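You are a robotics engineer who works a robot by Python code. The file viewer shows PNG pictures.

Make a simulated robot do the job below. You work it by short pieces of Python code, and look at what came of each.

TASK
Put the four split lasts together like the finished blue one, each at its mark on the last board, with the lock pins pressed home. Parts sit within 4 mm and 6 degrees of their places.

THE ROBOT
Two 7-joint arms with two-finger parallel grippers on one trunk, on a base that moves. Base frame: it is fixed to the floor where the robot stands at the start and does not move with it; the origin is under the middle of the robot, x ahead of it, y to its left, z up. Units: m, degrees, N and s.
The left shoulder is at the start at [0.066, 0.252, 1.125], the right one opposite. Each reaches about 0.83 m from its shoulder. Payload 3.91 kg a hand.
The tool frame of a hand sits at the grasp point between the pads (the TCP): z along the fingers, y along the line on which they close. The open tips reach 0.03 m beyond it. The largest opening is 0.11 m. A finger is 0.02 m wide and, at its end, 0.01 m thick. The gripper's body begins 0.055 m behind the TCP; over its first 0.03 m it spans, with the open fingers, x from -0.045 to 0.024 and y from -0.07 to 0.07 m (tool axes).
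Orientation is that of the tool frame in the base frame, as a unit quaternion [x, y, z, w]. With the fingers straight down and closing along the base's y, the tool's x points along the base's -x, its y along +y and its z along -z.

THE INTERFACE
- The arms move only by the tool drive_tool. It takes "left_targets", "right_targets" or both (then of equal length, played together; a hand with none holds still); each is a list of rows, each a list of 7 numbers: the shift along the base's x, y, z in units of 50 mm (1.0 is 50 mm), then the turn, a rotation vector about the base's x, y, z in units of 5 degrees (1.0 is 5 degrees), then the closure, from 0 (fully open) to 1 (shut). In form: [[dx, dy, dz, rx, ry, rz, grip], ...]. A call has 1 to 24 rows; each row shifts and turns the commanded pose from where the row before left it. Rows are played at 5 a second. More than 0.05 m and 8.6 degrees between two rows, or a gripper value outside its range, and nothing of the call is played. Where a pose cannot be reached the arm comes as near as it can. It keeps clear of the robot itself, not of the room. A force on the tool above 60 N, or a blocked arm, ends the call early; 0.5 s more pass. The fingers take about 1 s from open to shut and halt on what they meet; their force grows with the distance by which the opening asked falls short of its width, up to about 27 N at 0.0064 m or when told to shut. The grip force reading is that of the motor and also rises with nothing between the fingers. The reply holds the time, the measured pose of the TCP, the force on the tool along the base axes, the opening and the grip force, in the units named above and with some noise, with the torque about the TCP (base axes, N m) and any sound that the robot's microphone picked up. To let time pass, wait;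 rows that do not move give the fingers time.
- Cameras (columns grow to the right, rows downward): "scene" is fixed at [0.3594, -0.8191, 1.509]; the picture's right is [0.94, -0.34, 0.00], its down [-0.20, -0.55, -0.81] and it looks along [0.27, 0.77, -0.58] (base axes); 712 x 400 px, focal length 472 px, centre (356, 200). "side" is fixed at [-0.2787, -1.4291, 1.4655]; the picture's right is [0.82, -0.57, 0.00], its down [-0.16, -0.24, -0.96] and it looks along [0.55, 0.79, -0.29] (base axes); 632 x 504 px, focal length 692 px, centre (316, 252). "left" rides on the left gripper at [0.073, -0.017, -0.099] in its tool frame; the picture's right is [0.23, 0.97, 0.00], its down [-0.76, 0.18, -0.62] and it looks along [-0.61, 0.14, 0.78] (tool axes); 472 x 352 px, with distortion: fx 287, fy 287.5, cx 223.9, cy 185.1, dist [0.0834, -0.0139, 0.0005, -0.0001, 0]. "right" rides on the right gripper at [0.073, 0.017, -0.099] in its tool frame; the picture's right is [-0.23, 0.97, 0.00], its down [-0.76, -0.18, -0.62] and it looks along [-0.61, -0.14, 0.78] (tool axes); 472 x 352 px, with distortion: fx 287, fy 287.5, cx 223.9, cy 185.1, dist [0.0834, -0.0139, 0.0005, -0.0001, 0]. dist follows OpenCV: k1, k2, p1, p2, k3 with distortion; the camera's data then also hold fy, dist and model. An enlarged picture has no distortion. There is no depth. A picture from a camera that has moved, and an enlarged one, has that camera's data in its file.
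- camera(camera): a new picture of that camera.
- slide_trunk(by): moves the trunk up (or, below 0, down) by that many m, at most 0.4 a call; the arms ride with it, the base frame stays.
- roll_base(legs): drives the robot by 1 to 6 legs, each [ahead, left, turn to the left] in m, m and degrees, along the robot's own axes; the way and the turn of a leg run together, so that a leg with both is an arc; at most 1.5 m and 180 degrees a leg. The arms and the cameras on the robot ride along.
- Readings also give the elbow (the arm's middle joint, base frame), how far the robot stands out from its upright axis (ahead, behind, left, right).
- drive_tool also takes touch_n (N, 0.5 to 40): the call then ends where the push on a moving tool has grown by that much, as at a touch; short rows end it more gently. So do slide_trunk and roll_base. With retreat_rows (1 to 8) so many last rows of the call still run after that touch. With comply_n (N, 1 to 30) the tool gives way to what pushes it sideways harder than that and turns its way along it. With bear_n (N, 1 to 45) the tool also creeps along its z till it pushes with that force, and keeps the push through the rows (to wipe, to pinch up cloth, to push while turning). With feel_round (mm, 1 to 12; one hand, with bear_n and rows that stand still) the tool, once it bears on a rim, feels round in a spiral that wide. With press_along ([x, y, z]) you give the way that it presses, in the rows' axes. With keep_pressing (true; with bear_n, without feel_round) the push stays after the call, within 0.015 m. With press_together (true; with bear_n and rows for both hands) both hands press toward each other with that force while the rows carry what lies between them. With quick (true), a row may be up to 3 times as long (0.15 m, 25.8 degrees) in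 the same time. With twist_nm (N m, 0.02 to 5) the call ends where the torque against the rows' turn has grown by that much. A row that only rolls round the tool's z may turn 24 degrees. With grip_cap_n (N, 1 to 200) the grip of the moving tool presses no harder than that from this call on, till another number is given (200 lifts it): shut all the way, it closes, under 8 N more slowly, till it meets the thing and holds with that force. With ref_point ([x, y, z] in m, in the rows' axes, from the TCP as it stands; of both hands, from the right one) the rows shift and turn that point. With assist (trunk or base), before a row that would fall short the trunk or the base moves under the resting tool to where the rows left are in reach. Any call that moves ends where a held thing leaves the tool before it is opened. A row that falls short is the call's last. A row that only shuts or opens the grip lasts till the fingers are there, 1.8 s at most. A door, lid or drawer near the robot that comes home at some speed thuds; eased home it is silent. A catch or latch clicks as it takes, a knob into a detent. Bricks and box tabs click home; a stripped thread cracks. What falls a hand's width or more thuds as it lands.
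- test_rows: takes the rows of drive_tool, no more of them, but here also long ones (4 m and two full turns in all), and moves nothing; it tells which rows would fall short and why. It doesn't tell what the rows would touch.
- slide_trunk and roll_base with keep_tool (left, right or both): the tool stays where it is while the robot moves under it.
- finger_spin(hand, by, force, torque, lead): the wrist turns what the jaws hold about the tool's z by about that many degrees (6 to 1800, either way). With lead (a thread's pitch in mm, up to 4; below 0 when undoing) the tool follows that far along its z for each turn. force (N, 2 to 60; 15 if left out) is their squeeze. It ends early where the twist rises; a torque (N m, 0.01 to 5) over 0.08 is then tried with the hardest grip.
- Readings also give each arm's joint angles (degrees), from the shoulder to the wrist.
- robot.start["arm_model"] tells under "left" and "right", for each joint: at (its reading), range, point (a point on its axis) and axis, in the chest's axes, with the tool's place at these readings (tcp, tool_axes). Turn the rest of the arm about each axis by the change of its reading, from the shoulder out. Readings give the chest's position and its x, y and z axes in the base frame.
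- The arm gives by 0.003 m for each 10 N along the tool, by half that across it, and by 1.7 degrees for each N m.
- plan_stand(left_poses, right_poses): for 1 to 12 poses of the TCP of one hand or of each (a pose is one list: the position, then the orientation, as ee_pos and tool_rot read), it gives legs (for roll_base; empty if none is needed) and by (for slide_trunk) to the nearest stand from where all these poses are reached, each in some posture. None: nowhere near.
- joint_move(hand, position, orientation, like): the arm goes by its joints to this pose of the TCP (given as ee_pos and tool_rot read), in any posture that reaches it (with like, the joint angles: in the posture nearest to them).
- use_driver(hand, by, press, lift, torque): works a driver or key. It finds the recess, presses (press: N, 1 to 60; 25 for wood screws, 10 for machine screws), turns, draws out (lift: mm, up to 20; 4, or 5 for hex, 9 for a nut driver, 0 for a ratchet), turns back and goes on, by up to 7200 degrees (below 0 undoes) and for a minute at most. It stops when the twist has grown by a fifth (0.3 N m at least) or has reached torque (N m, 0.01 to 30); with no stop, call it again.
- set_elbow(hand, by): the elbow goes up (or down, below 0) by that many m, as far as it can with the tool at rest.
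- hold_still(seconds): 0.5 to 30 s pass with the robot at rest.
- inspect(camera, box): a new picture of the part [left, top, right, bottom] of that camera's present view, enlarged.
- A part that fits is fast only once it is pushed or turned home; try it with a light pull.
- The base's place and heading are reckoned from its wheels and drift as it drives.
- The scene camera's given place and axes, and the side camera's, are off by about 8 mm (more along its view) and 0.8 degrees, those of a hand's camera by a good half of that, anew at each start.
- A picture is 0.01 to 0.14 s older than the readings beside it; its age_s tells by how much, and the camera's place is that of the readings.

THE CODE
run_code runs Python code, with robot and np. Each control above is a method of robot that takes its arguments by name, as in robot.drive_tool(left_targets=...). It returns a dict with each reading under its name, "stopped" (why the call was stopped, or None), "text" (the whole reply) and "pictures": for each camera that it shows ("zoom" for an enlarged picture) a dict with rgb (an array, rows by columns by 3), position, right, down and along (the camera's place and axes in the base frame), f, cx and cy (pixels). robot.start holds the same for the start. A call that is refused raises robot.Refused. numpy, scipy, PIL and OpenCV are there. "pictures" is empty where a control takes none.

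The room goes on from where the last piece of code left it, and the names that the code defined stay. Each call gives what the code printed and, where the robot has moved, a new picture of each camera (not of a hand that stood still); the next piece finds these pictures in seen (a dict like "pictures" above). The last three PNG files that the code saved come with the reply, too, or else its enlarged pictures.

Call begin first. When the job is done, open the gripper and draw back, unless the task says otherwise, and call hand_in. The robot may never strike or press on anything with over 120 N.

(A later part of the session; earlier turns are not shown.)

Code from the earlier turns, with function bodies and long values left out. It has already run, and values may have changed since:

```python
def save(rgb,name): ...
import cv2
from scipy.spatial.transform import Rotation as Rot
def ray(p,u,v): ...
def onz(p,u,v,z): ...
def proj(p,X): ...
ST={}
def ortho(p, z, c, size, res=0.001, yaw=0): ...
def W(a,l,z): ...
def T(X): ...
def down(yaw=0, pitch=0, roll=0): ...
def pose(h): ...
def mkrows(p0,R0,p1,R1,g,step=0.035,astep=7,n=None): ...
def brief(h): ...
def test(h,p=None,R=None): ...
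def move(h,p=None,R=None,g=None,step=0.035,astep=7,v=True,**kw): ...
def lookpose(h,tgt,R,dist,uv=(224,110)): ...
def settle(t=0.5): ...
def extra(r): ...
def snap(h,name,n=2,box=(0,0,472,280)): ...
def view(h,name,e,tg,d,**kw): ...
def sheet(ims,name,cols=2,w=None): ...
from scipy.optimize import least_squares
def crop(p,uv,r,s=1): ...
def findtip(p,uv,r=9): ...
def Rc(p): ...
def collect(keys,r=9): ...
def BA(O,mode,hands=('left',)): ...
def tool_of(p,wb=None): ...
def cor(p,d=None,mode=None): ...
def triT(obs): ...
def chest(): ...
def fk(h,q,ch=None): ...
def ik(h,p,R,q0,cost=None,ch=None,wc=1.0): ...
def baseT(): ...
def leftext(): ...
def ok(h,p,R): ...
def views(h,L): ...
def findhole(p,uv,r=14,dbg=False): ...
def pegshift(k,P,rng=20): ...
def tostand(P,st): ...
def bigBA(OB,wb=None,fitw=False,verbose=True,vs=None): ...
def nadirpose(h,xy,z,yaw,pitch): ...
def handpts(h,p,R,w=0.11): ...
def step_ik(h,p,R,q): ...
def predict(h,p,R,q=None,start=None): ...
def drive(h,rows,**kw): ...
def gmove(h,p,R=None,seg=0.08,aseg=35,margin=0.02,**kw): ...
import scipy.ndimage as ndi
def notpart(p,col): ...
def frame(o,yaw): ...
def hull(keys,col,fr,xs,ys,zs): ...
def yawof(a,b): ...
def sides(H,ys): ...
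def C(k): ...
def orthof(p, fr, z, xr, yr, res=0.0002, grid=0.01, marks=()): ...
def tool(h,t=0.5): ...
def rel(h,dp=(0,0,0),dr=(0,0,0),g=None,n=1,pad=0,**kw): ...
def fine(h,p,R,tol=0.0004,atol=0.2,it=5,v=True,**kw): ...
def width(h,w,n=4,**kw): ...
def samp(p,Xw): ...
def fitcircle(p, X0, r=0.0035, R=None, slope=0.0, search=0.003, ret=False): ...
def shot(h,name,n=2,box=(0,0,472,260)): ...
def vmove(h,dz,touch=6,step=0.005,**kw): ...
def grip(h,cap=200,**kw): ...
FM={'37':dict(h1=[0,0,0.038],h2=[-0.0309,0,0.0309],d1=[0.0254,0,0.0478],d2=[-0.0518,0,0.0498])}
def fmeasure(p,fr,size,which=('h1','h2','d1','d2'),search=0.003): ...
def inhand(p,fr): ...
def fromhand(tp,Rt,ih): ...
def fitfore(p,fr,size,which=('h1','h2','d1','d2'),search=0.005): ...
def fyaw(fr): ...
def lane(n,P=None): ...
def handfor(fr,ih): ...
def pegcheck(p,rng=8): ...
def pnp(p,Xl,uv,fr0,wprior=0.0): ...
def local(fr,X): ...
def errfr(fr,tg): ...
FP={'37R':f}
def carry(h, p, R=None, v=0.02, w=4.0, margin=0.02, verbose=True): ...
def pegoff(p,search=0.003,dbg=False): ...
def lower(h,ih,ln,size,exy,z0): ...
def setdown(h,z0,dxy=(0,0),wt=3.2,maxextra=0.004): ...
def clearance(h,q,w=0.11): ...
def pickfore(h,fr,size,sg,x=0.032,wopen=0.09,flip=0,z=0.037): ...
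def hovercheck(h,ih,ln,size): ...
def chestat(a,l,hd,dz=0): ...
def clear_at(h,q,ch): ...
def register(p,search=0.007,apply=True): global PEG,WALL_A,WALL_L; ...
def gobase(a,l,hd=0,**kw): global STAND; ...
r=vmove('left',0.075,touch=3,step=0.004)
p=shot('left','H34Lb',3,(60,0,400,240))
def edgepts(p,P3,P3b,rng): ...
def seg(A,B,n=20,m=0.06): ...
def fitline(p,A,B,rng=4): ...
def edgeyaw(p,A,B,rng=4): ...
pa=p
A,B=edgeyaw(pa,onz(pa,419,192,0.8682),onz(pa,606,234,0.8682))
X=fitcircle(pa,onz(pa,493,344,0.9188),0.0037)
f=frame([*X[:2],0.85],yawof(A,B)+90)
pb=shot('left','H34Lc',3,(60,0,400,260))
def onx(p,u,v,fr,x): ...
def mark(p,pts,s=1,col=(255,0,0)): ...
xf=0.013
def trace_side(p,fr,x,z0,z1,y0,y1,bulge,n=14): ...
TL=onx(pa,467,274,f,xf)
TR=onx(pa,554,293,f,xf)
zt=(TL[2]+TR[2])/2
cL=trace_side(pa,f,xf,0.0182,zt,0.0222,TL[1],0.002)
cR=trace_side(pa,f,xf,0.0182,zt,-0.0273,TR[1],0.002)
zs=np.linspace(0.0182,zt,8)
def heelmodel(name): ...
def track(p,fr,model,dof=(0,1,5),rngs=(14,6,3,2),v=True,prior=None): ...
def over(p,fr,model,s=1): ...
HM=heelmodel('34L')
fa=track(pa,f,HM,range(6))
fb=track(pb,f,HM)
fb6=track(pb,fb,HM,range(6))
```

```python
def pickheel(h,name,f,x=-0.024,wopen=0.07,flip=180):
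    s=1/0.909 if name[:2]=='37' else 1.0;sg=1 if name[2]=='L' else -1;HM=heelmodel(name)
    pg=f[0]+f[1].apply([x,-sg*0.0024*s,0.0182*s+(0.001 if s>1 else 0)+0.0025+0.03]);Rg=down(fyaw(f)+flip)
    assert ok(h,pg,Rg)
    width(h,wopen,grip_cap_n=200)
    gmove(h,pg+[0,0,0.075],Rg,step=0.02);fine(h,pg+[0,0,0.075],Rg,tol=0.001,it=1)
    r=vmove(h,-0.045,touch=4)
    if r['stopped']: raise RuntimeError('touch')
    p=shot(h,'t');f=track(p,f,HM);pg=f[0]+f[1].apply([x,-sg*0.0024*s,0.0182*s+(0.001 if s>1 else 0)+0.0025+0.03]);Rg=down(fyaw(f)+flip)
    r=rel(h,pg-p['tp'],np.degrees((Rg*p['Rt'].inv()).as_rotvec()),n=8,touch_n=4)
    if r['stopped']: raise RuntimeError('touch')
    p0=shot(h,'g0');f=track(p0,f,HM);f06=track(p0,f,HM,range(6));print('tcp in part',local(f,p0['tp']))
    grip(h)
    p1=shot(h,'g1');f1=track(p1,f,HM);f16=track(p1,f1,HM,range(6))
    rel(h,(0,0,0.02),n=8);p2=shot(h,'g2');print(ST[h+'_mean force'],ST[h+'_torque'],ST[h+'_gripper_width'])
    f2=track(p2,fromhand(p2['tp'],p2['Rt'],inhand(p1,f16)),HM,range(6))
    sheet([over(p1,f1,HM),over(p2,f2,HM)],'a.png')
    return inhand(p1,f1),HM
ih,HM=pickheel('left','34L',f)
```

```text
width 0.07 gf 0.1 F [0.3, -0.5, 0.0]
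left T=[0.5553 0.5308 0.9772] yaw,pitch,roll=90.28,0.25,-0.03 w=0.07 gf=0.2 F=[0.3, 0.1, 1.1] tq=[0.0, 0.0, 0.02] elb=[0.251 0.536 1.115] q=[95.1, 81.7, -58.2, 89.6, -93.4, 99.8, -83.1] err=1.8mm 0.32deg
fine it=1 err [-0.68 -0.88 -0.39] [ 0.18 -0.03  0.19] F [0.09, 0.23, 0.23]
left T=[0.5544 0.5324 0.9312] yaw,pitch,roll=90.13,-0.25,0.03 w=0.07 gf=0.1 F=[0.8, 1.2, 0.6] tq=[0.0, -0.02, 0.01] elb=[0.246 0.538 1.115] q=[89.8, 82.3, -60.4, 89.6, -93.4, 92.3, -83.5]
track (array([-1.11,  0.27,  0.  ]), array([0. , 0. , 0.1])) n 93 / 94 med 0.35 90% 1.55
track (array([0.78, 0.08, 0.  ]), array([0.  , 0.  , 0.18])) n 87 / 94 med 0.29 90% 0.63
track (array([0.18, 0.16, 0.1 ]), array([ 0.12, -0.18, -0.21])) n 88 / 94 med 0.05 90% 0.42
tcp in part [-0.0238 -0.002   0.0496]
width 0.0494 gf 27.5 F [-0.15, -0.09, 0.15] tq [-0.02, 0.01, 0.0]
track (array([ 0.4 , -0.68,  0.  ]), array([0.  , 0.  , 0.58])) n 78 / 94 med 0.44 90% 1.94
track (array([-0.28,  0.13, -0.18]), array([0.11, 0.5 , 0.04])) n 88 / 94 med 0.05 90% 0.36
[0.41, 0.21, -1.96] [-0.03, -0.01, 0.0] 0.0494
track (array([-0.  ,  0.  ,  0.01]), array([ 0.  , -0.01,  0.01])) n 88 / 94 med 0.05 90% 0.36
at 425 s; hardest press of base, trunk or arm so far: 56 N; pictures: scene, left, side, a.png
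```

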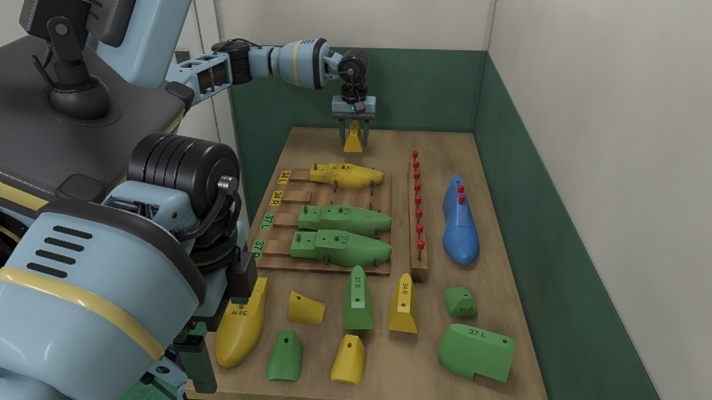

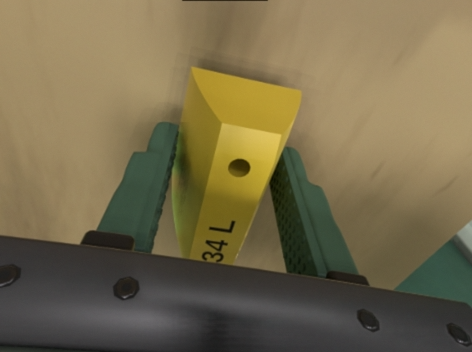

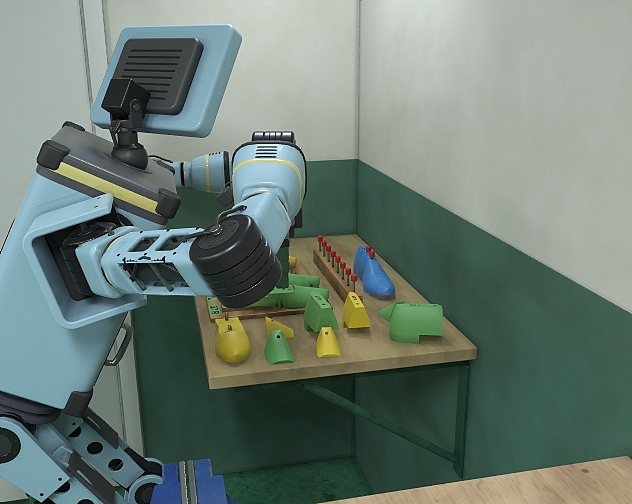

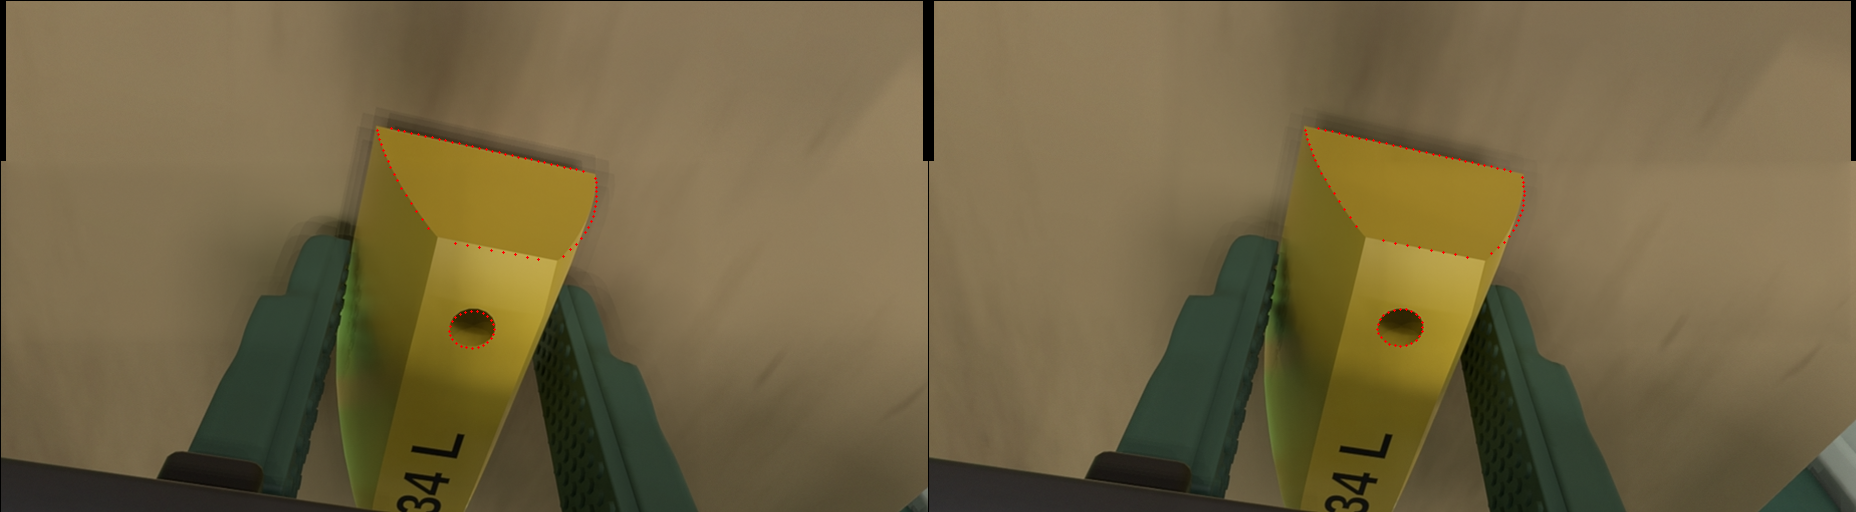

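```python
def circm(c,r,n=24,slope=0):
    a=np.linspace(0,2*np.pi,n,endpoint=False);f=lambda a:np.array(c)+np.stack([r*np.cos(a),r*np.sin(a),slope*r*np.cos(a)],1);return f(a),f(a+0.02)
def cat(*ms): return np.vstack([m[0] for m in ms]),np.vstack([m[1] for m in ms])
def foremodel(name,parts=('h1','step')):
    sz=name[:2];s=1.0 if sz=='37' else 0.909;sg=-1 if name[2]=='L' else 1;z=FM[sz]['h1'][2];ms=[]
    for n in parts:
        if n in('h1','h2'): ms.append(circm(FM[sz][n],0.0032))
        if n in('d1','d2'): ms.append(circm(FM[sz][n],0.002,16))
        if n=='step': ms.append(seg([-0.0161*s,-0.0235*s*sg,z],[-0.0161*s,0.0286*s*sg,z],30))
        if n=='wall': ms.append(seg([0.0502*s,-0.021*s*sg,z],[0.0502*s,0.0225*s*sg,z],24))
    return cat(*ms)
def heeltarget(name,ff): return ff[0]+ff[1].apply([FM[name[:2]]['h2'][0],0,0.010]),ff[1]
HIH=inhand(C('g1'),track(C('g1'),fromhand(C('g1')['tp'],C('g1')['Rt'],ih),HM,range(6)))
def heelcheck(h,name,parts=('h1','step'),upd_ih=True):
    global HIH
    p=shot(h,'t');fh=track(p,fromhand(p['tp'],p['Rt'],HIH),HM,range(6),rngs=(6,3,2),v=False)
    sl=errfr(fh,fromhand(p['tp'],p['Rt'],HIH))
    FMo=foremodel(name,parts);ff=track(p,FP[name],FMo,rngs=(12,6,3,2))
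    tg=heeltarget(name,ff);dow=np.array([FM[name[:2]]['d2'][0]-FM[name[:2]]['h2'][0],0,FM[name[:2]]['h2'][2]-0.010])
    e=(local(tg,fh[0]+fh[1].apply(dow))-dow)*1000;er=errfr(fh,tg)[1]
    print('slip',sl,'\n  ERR at dowel',e.round(2),'rot',er,'F',ST[h+'_mean force'],'w',ST[h+'_gripper_width'])
    im=mark(p,np.vstack([fh[0]+fh[1].apply(HM[0]),ff[0]+ff[1].apply(FMo[0])]))
    return im,e,er,fh,ff
p,R=pose('left');carry('left',p+[0,0,0.055])
tg=heeltarget('34L',FP['34L']);pt,Rt=handfor(tg,HIH)
carry('left',pt+[0,0,0.055],Rt)
carry('left',pt+W(-0.001,0,0.028),Rt);fine('left',pt+W(-0.001,0,0.028),Rt,tol=0.0008,it=1)
im,e,er,fh,ff=heelcheck('left','34L');save(im,'a.png')
```

```text
track (array([-0.28,  0.13, -0.18]), array([0.11, 0.5 , 0.04])) n 88 / 94 med 0.05 90% 0.36
left T=[0.5554 0.5322 0.9755] yaw,pitch,roll=90.70,0.09,-0.06 w=0.0494 gf=27.4 F=[-0.7, -0.1, -1.4] tq=[-0.02, -0.04, 0.0] elb=[0.251 0.536 1.118] q=[93.1, 81.6, -56.1, 89.4, -93.7, 99.8, -82.9] err=0.6
left T=[0.4644 0.3929 0.976 ] yaw,pitch,roll=179.12,-0.25,0.07 w=0.0494 gf=27.1 F=[-0.1, 0.4, -2.0] tq=[-0.02, -0.01, 0.0] elb=[0.198 0.546 1.139] q=[87.2, 92.3, -53.4, 126.7, -85.3, 94.2, 34.2] err=1.1
left T=[0.4646 0.3922 0.9483] yaw,pitch,roll=179.12,-0.25,0.07 w=0.0494 gf=27.9 F=[-0.5, -0.3, -2.3] tq=[-0.01, -0.01, -0.01] elb=[0.194 0.546 1.139] q=[84.2, 92.6, -55.9, 127.1, -88.4, 89.6, 34.1] err=1.7
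fine it=1 err [ 0.51 -0.56 -1.09] [-0.06 -0.12  0.05] F [0.22, 0.22, -2.43]
track (array([-0.43, -0.44,  0.  ]), array([0.  , 0.  , 0.03])) n 54 / 54 med 0.15 90% 0.4
slip (array([ 0.01,  0.09, -0.01]), array([ 0.1 , -0.08, -0.02])) 
  ERR at dowel [-1.24  1.08 28.95] rot [ 0.15  0.04 -0.1 ] F [0.12, 0.04, -1.81] w 0.0494
at 436 s; hardest press of base, trunk or arm so far: 56 N; pictures: scene, left, side, a.png
```

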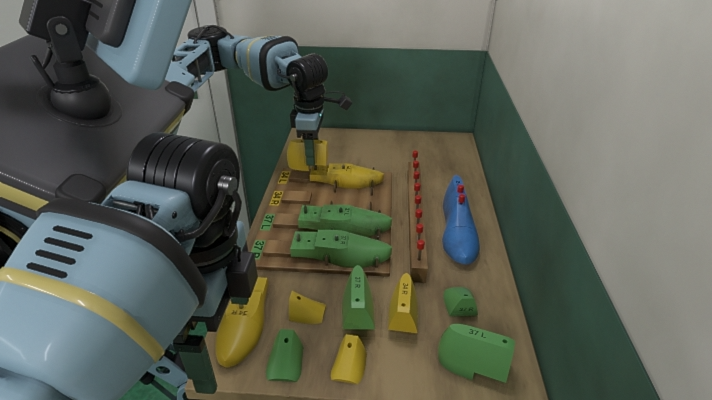

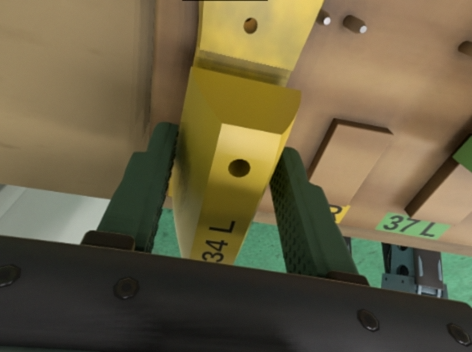

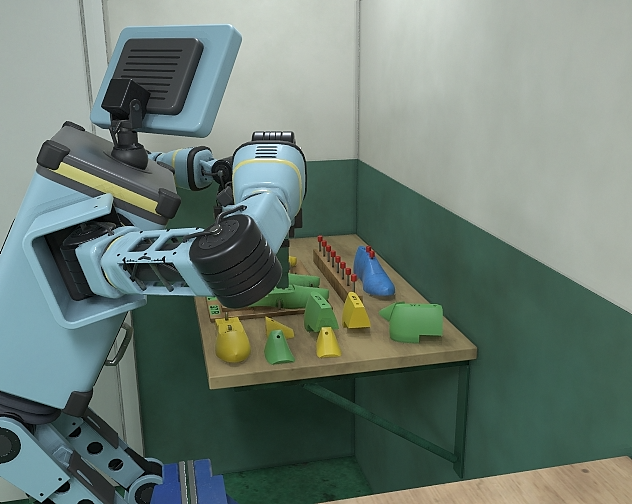

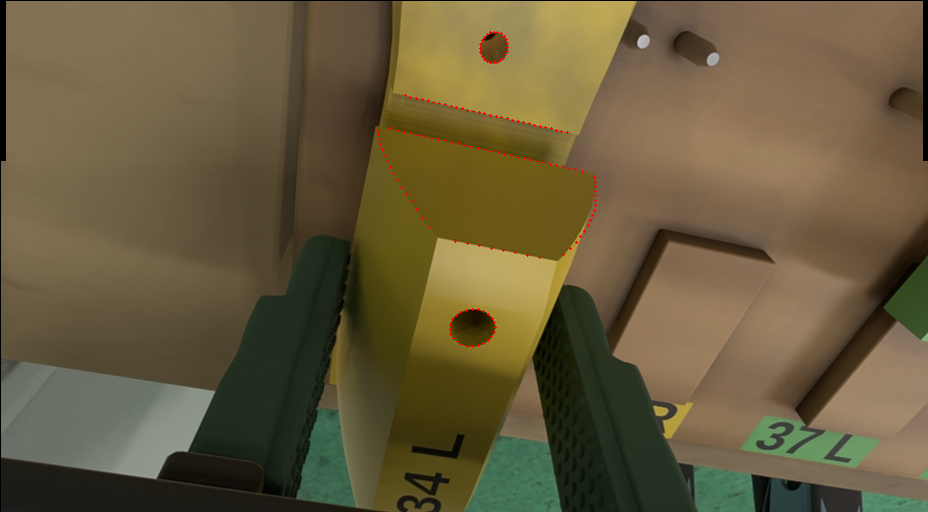

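```python
def stepto(h,e,er,aim,gain=0.8,touch=4,yawfix=True):
    d=np.array([gain*(aim[0]-e[0]),gain*(aim[1]-e[1]),aim[2]-e[2]])/1000
    dr=W(0,0,-er[2]*0.8) if (yawfix and abs(er[2])>0.2) else np.zeros(3)
    return rel(h,W(*d),dr,n=max(2,int(abs(d[2])/0.0015)),touch_n=touch)
for aim in([-0.8,0,24],[-0.8,0,20.5],[-0.7,0,15],[-0.3,0,10]):
    r=stepto('left',e,er,aim)
    im,e,er,fh,ff=heelcheck('left','34L')
    if r['stopped'] or ST['left_mean force'][2]>0.5: break
save(im,'a.png')
```

```text
track (array([-0.02, -1.49,  0.  ]), array([0.  , 0.  , 0.04])) n 54 / 54 med 0.15 90% 0.59
slip (array([ 0.02,  0.04, -0.01]), array([ 0.06, -0.11, -0.  ])) 
  ERR at dowel [-0.65  0.12 22.77] rot [ 0.06 -0.55 -0.08] F [-0.12, -0.15, -2.17] w 0.0494
track (array([-0.56, -0.5 ,  0.  ]), array([0., 0., 0.])) n 54 / 54 med 0.12 90% 0.35
slip (array([ 0.03,  0.07, -0.01]), array([ 0.08, -0.12, -0.01])) 
  ERR at dowel [-0.27  0.43 22.14] rot [ 0.05 -0.59 -0.07] F [-0.31, 0.35, -2.26] w 0.0494
track (array([-1.11, -0.65,  0.  ]), array([0.  , 0.  , 0.12])) n 54 / 54 med 0.14 90% 0.65
slip (array([ 0.05,  0.04, -0.02]), array([ 0.06, -0.16, -0.  ])) 
  ERR at dowel [-0.53 -0.29 14.07] rot [ 0.06 -0.56 -0.1 ] F [0.6, -0.04, -1.7] w 0.0494
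track (array([-0.98, -0.15,  0.  ]), array([0.  , 0.  , 0.09])) n 54 / 54 med 0.16 90% 0.53
slip (array([ 0.05,  0.03, -0.01]), array([ 0.06, -0.16,  0.01])) 
  ERR at dowel [-0.02 -0.11 11.04] rot [ 0.1  -0.62 -0.11] F [0.06, 0.19, -1.99] w 0.0494
at 443 s; hardest press of base, trunk or arm so far: 56 N; pictures: scene, left, side, a.png
```

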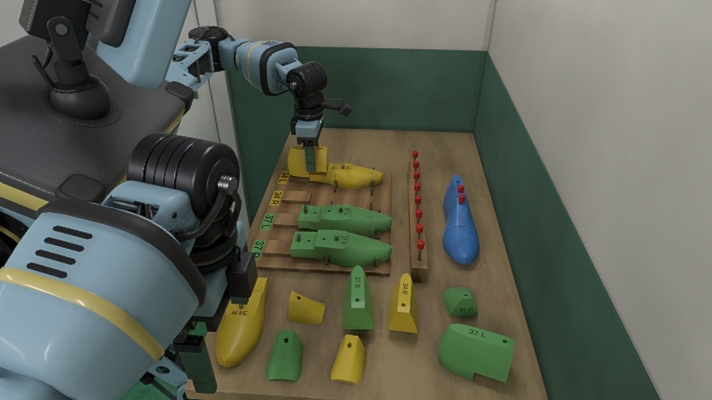

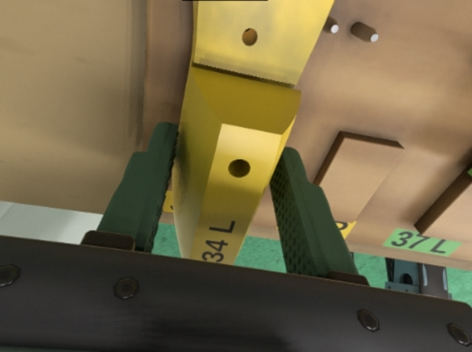

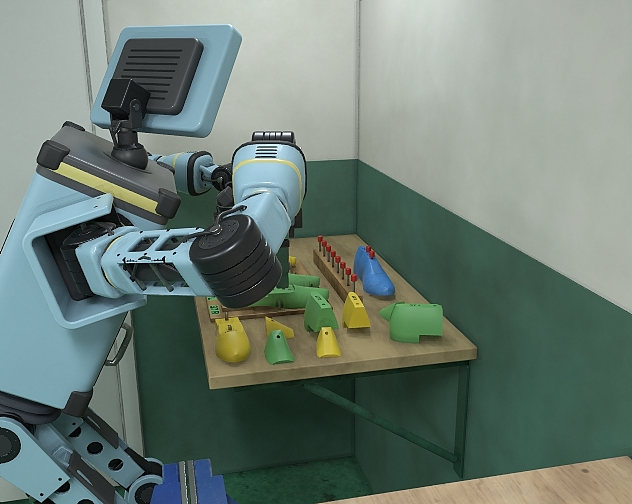

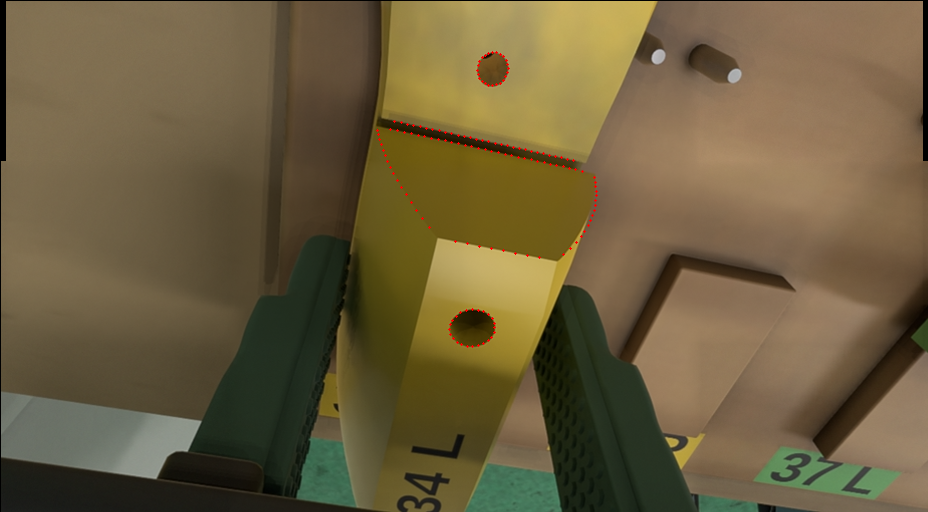

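```python
r=stepto('left',e,er,[-0.2,0,4],gain=0.5)
im,e,er,fh,ff=heelcheck('left','34L')
if not r['stopped']:
    r=rel('left',(0,0,-(e[2]+2)/1000),n=5,touch_n=6)
    im,e,er,fh,ff=heelcheck('left','34L')
save(im,'a.png')
```

```text
track (array([-1.05, -0.45,  0.  ]), array([ 0.  ,  0.  , -0.15])) n 54 / 54 med 0.14 90% 0.54
slip (array([-0.43, -0.04, -0.1 ]), array([ 0.02,  0.17, -0.15])) 
  ERR at dowel [-0.54  0.02  3.16] rot [ 0.05 -0.27 -0.03] F [0.68, 0.18, -1.85] w 0.0494
  >> stopped in row 5 (left hand): the force on the tool changed by as much as was asked; the commanded pose now lies on the row's line, as far along as the tool got ["stopped in row 5 (left hand): the force on the tool changed by as much as was asked; the commanded pose now lies on the row's line, as far along as the tool got"]
track (array([-2.01,  0.15,  0.  ]), array([ 0. ,  0. , -0.1])) n 54 / 54 med 0.14 90% 0.6
slip (array([ 1.49,  0.88, -0.3 ]), array([ 0.68, -1.06,  0.06])) 
  ERR at dowel [ 1.31  0.58 -0.21] rot [ 0.77 -1.5   0.16] F [0.09, 0.2, 0.29] w 0.0494
at 447 s; hardest press of base, trunk or arm so far: 56 N; pictures: scene, left, side, a.png
```

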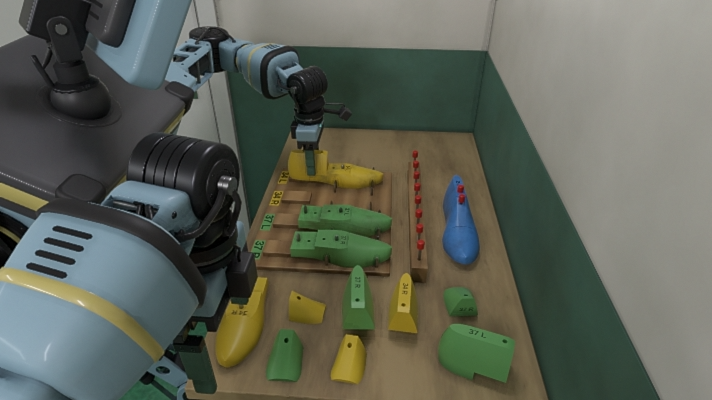

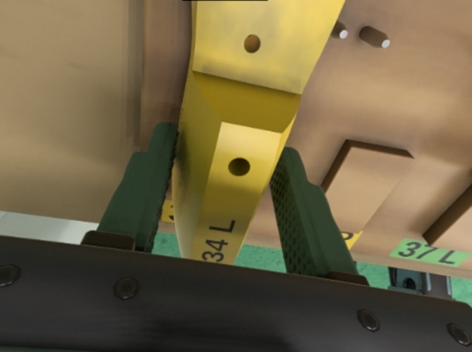

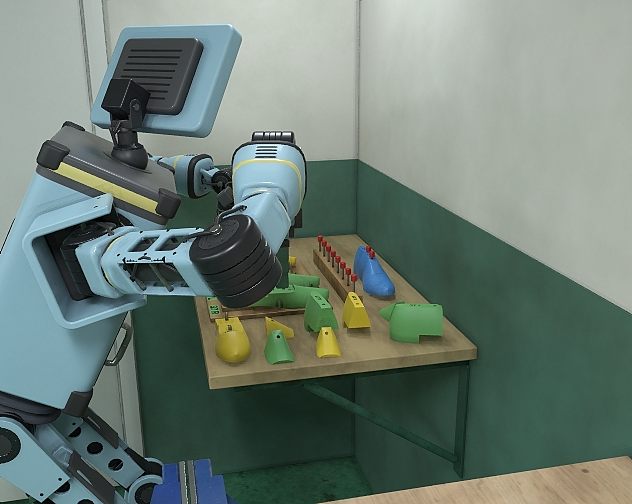

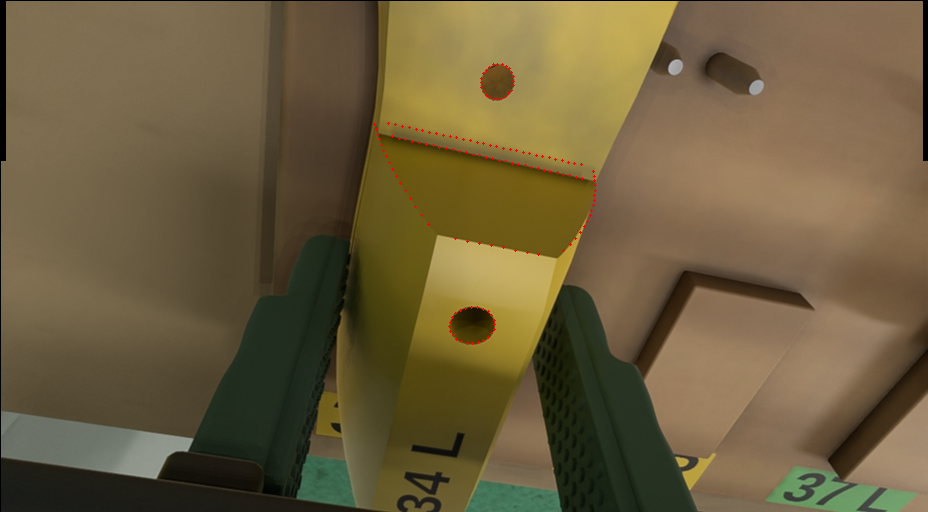

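```python
width('left',0.062,n=4)
r=vmove('left',0.07,touch=5,step=0.005)
gmove('left',W(0.50,0.47,1.0),down(180))
width('left',0.11)
gmove('left',W(0.49,0.46,0.99),down(265))
p=shot('left','t',3,(60,0,420,260));save(p['rgb'],'a.png')
save(robot.inspect(camera='scene',box=[280,135,399,202])['pictures']['zoom']['rgb'],'b.png')
```

```text
width 0.0624 gf 0.0 F [-0.1, 0.5, -0.1]
left T=[0.4639 0.3928 0.9933] yaw,pitch,roll=179.23,-0.79,0.42 w=0.0624 gf=0.1 F=[0.1, -0.4, 0.5] tq=[0.0, -0.01, -0.02] elb=[0.193 0.545 1.145] q=[86.6, 92.5, -49.6, 126.3, -83.3, 96.0, 34.0]
left T=[0.5013 0.4695 1.0015] yaw,pitch,roll=-179.85,0.29,0.29 w=0.0624 gf=0.1 F=[-1.5, -0.6, -0.1] tq=[-0.02, -0.03, 0.03] elb=[0.204 0.543 1.134] q=[85.8, 89.9, -47.8, 109.1, -86.3, 100.2, 19.8] err=2.0mm 0.44deg
width 0.1099 gf 0.0 F [-0.1, 0.5, 0.1]
left T=[0.4885 0.4592 0.9912] yaw,pitch,roll=-95.03,0.16,0.04 w=0.1099 gf=0.0 F=[-0.3, -0.8, 0.5] tq=[0.0, 0.03, -0.01] elb=[0.194 0.545 1.141] q=[81.3, 92.5, -46.0, 113.1, -85.3, 96.7, 106.4] err=2.1mm 0.16deg
at 459 s; hardest press of base, trunk or arm so far: 56 N; pictures: scene, left, side, a.png, b.png
```

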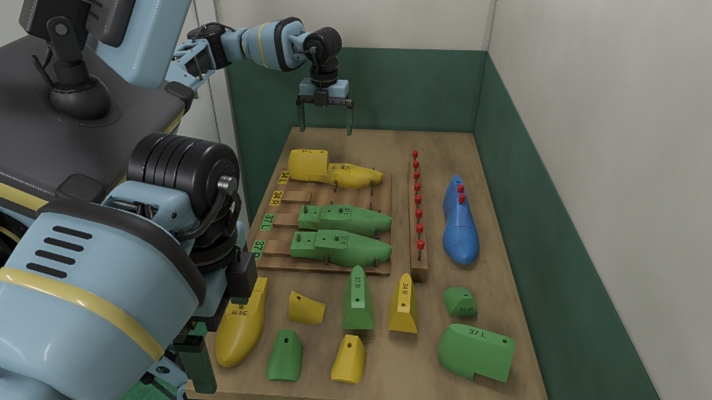

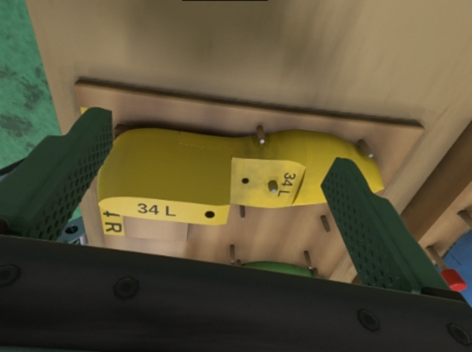

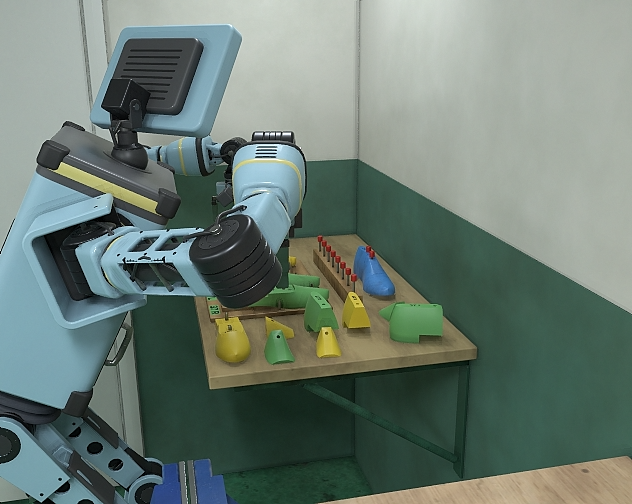

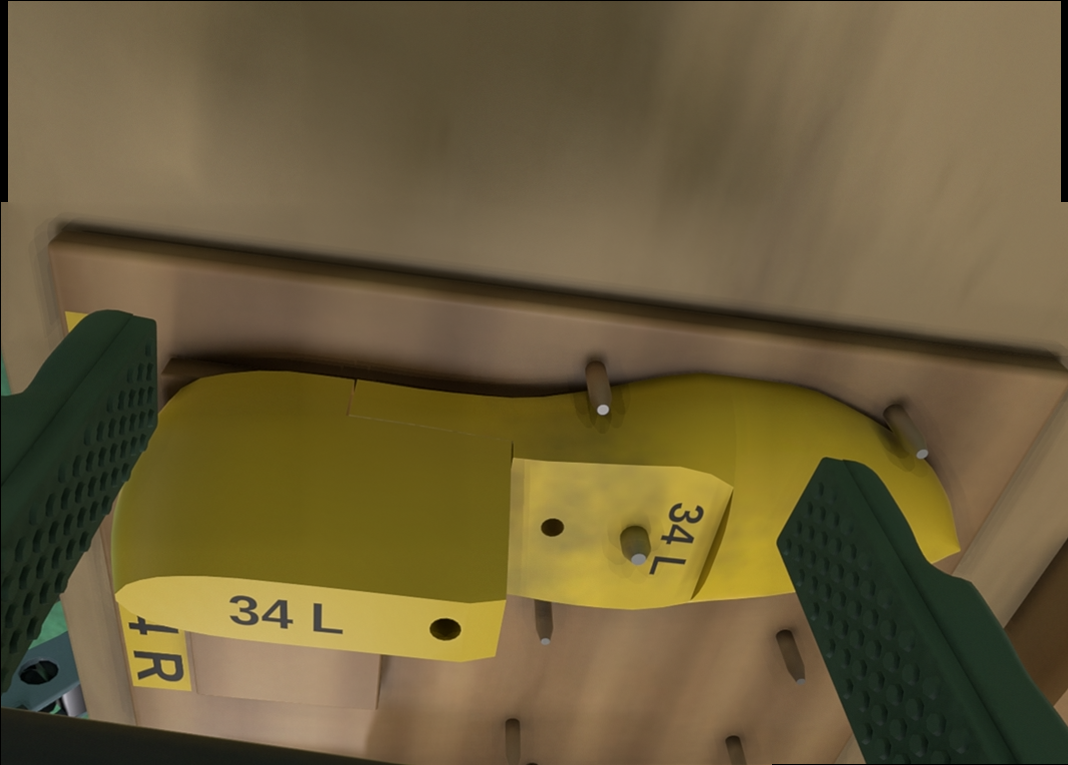

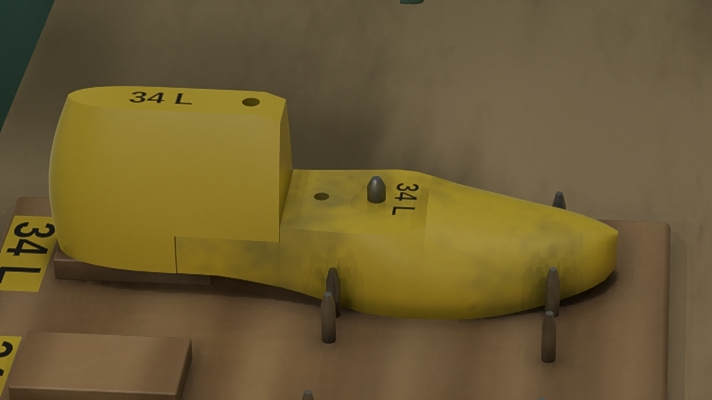

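```python
gmove('left',W(0.52,0.40,1.03),down(170));gmove('left',W(0.53,0.30,1.04),down(80));gmove('left',W(0.52,0.2,1.04),down(0))
gmove('right',W(0.46,-0.45,1.13),down(0))
gobase(0.05,-0.10)
gmove('left',W(0.52,0.17,1.03),down(0,-10))
p=shot('left','t');register(p)
for n in('37R','37L'): FP[n]=fitfore(p,FP[n],'37',('h1','h2','d1'),search=0.003);print(errfr(FP[n],lane(n)))
gmove('left',W(0.41,-0.04,1.0),down(-90))
p=shot('left','t');save(p['rgb'],'a.png')
```

```text
left T=[0.5201 0.4003 1.0288] yaw,pitch,roll=169.53,-0.11,-0.03 w=0.1099 gf=0.1 F=[0.3, 1.5, -0.6] tq=[0.01, 0.0, 0.01] elb=[0.267 0.535 1.103] q=[86.9, 77.4, -38.1, 113.4, -87.3, 112.4, 23.2] err=1.2mm 0.49deg
left T=[0.53   0.3009 1.0396] yaw,pitch,roll=79.94,-0.26,0.01 w=0.1099 gf=0.1 F=[0.0, 0.4, -0.1] tq=[-0.01, 0.02, 0.0] elb=[0.328 0.511 1.123] q=[111.3, 68.0, -63.1, 118.8, -81.6, 109.2, -48.5] err=1.0mm 0.26deg
left T=[0.5195 0.1993 1.04  ] yaw,pitch,roll=-0.30,-0.02,0.11 w=0.1099 gf=0.0 F=[-0.2, -0.1, -0.1] tq=[0.0, 0.02, 0.02] elb=[0.392 0.468 1.145] q=[121.2, 55.0, -73.1, 123.2, -77.5, 105.2, -110.1] err=0.8mm 0.32deg
right T=[ 0.4598 -0.4516  1.1281] yaw,pitch,roll=-0.07,0.13,-0.09 w=0.1101 gf=0.1 F=[0.7, -0.2, -0.8] tq=[0.01, -0.02, 0.02] elb=[ 0.245 -0.618  1.175] q=[152.5, 80.9, -91.0, 119.2, 112.6, -115.8, 43.5] err=2.5mm 0.18deg
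base [ 0.0488 -0.103   0.2   ] stand 5 [0.456, 0.294, 0.578, 0.643]
left T=[0.5183 0.1694 1.031 ] yaw,pitch,roll=-0.16,-10.42,0.04 w=0.1099 gf=0.1 F=[0.4, 0.2, 0.0] tq=[-0.01, 0.01, -0.01] elb=[0.345 0.39  1.157] q=[125.4, 50.7, -84.2, 102.2, -74.2, 106.6, -125.7] err=2.1mm 0.45deg
register [0, 1, 2, 3, 4, 5, 8, 9, 10, 12, 15] t mm [-2.03  0.33] deg 0.05 res 0.26
   h1 local [-0.41 -0.1 ] 3.17 0.023 px [288.  200.1]
   h2 local [-0.39 -0.14] 3.19 0.034 px [299. 118.]
   d1 local [-0.51 -0.12] 2.01 0.043 px [277.3 267.4]
fore at [0.5262 0.1109] yaw -0.01 res [[0.03, 0.02], [0.05, -0.01], [-0.08, -0.01]]
(array([ 0.47, -0.87,  0.  ]), array([ 0.  ,  0.  , -0.01]))
   h1 local [-0.23 -0.06] 3.17 0.022 px [514.2 245.5]
   h2 local [-0.24  0.08] 3.2 0.033 px [532.4 169.1]
   d1 local [-0.35 -0.14] 2.01 0.034 px [501.1 308.8]
fore at [0.5253 0.2065] yaw -0.04 res [[0.04, -0.01], [0.04, 0.01], [-0.08, 0.01]]
(array([-0.59,  0.56,  0.  ]), array([ 0.  ,  0.  , -0.04]))
left T=[ 0.4116 -0.0402  0.9998] yaw,pitch,roll=-90.29,-0.35,0.10 w=0.1099 gf=0.0 F=[0.4, -0.9, -0.5] tq=[-0.03, -0.04, -0.02] elb=[0.429 0.265 1.145] q=[121.6, 24.5, -80.0, 122.9, -81.2, 98.2, -171.1] err=1.6mm 0.46deg
at 483 s; hardest press of base, trunk or arm so far: 56 N; pictures: scene, right, left, side, a.png
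```

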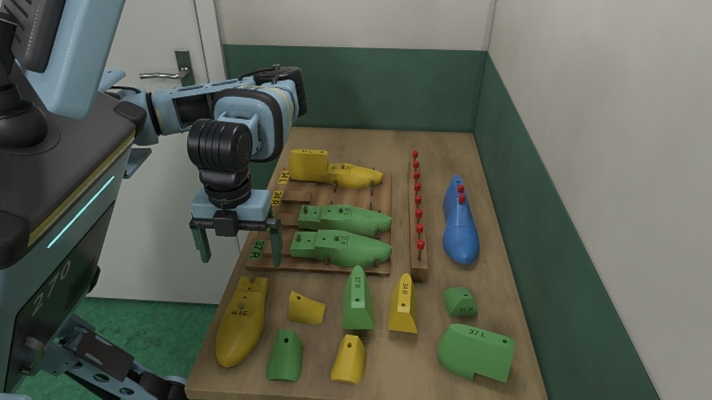

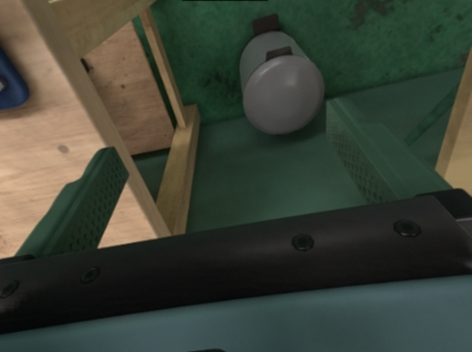

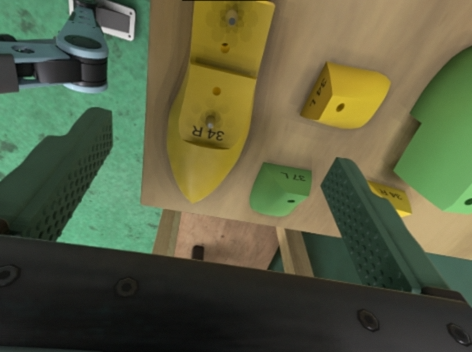

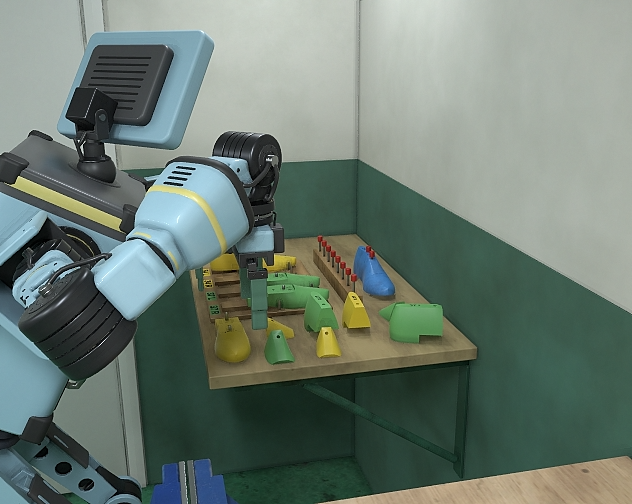

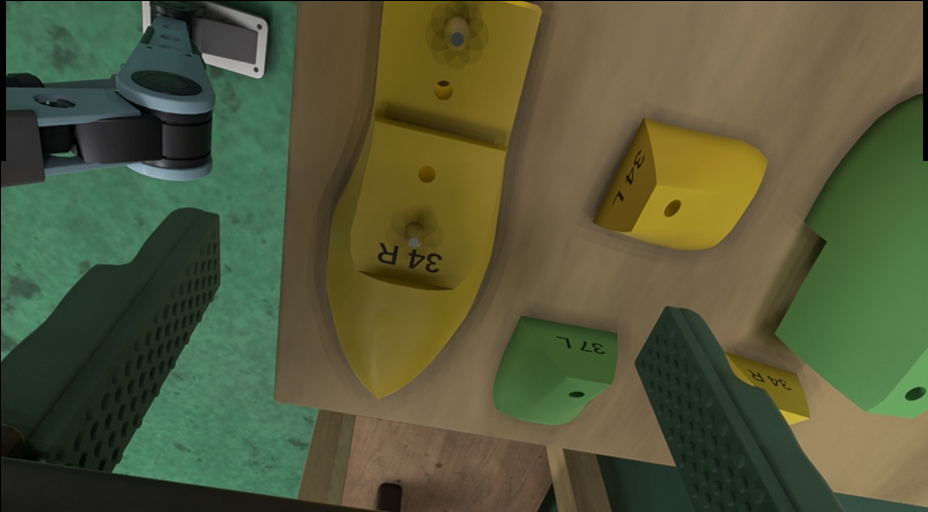

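```python
pr=dict(seen['right']);pr['cam']='x'
for z in(0.8,0.9): print('bench edge',z,T(onz(pr,40,0,z)),T(onz(pr,168,235,z)))
print('bench foot',T(onz(pr,198,105,0.05)),T(onz(pr,182,230,0.05)),'bin',T(onz(pr,266,22,0.02)))
fr=fitfore(p,frame(onz(p,427,174,0.8846)-[0,0,0.0346],-90),'34',search=0.004)
print(test('left',fr[0]+fr[1].apply([0.03,0.002,0.036]),down(fyaw(fr)))['text'],predict('left',fr[0]+fr[1].apply([0.03,0.002,0.036]),down(fyaw(fr))))
```

```text
bench edge 0.8 [ 0.326  -0.7237  0.8   ] [ 0.7665 -0.7243  0.8   ]
bench edge 0.9 [ 0.3256 -0.6697  0.9   ] [ 0.6631 -0.6702  0.9   ]
bench foot [ 0.7909 -0.7178  0.05  ] [ 1.5201 -1.0336  0.05  ] bin [ 0.5612 -0.3923  0.02  ]
   h1 local [ 0.04 -0.25] 3.2 0.032 px [426.3 174. ]
   h2 local [-0.08 -0.19] 3.21 0.024 px [443.   90.2]
   d1 local [ 0.23 -0.27] 2.05 0.056 px [413.4 242.3]
   d2 local [ 0.31 -0.1 ] 1.94 0.008 px [456.9  39.1]
fore at [ 0.4052 -0.0417] yaw -90.14 res [[-0.01, 0.09], [-0.02, 0.2], [0.02, -0.11], [0.02, -0.18]]
every row is in reach ((np.float64(0.04091890448941486), 'wr2'), array([ 111.0853,   19.6882,  -91.1219,  120.591 ,  -97.6233,   90.3918, -169.1628]))
at 483 s; hardest press of base, trunk or arm so far: 56 N; pictures: scene, side
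```

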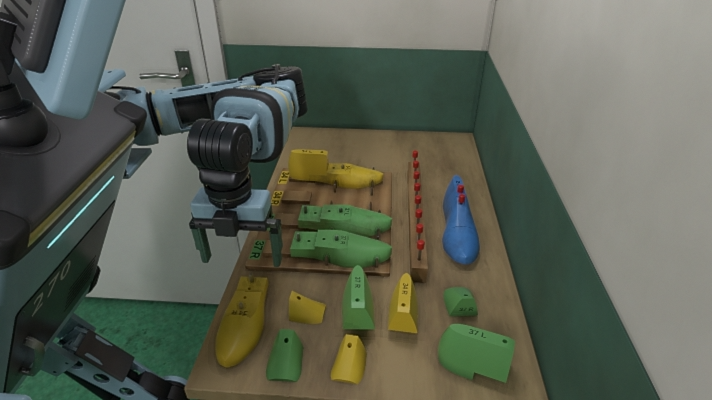

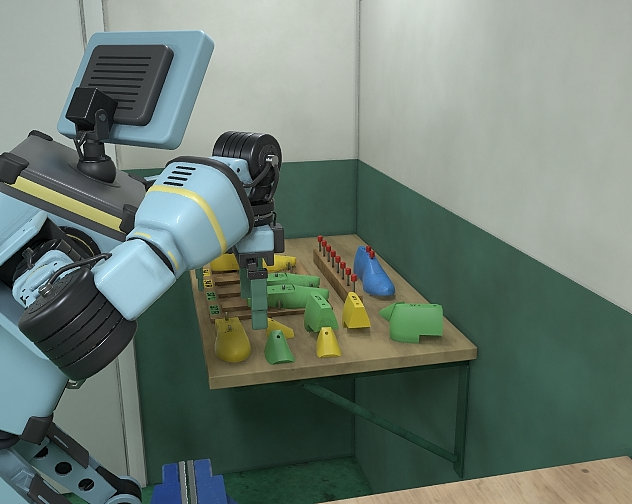

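```python
ih=pickfore('left',fr,'34',1,x=0.030,wopen=0.084,flip=0,z=0.036)
```

```text
width 0.0841 gf 0.1 F [-0.3, -0.1, 0.6]
left T=[ 0.4056 -0.0725  0.9394] yaw,pitch,roll=-89.72,0.03,-0.16 w=0.0841 gf=0.0 F=[-0.6, 0.3, -0.1] tq=[0.0, -0.01, -0.03] elb=[0.44  0.233 1.112] q=[116.1, 19.5, -86.6, 121.4, -90.1, 93.2, -168.0] err=2.4mm 0.45deg
fine it=2 err [0.53 0.26 0.84] [-0.4  -0.02  0.07] F [0.43, -0.31, -0.39]
left T=[ 0.4063 -0.0717  0.887 ] yaw,pitch,roll=-90.29,-0.32,-0.06 w=0.0841 gf=0.0 F=[0.8, 0.3, 0.0] tq=[-0.01, 0.02, -0.01] elb=[0.436 0.239 1.082] q=[111.1, 19.6, -91.8, 120.7, -97.6, 90.2, -169.0]
fine it=1 err [0.57 0.63 0.43] [0.08 0.42 0.12] F [0.48, -0.27, -0.02]
width 0.0719 gf 26.6 F [0.08, -0.1, 0.45] tq [0.02, 0.02, -0.01]
   h1 local [-0.39  0.08] 3.29 0.027 px [477.1 236.9]
   h2 local [-0.59 -0.05] 3.29 0.018 px [518.6  64.5]
fore at [ 0.4053 -0.0413] yaw -89.87 res [[0.0, -0.1], [-0.0, 0.1]]
[0.34, 0.03, -2.34] [0.02, 0.0, 0.0] 0.0719
   h1 local [ 0.07 -0.  ] 3.29 0.024 px [477.1 236.7]
   h2 local [-0.13 -0.01] 3.3 0.004 px [518.6  64.3]
at 497 s; hardest press of base, trunk or arm so far: 56 N; pictures: scene, left, side, a.png
```

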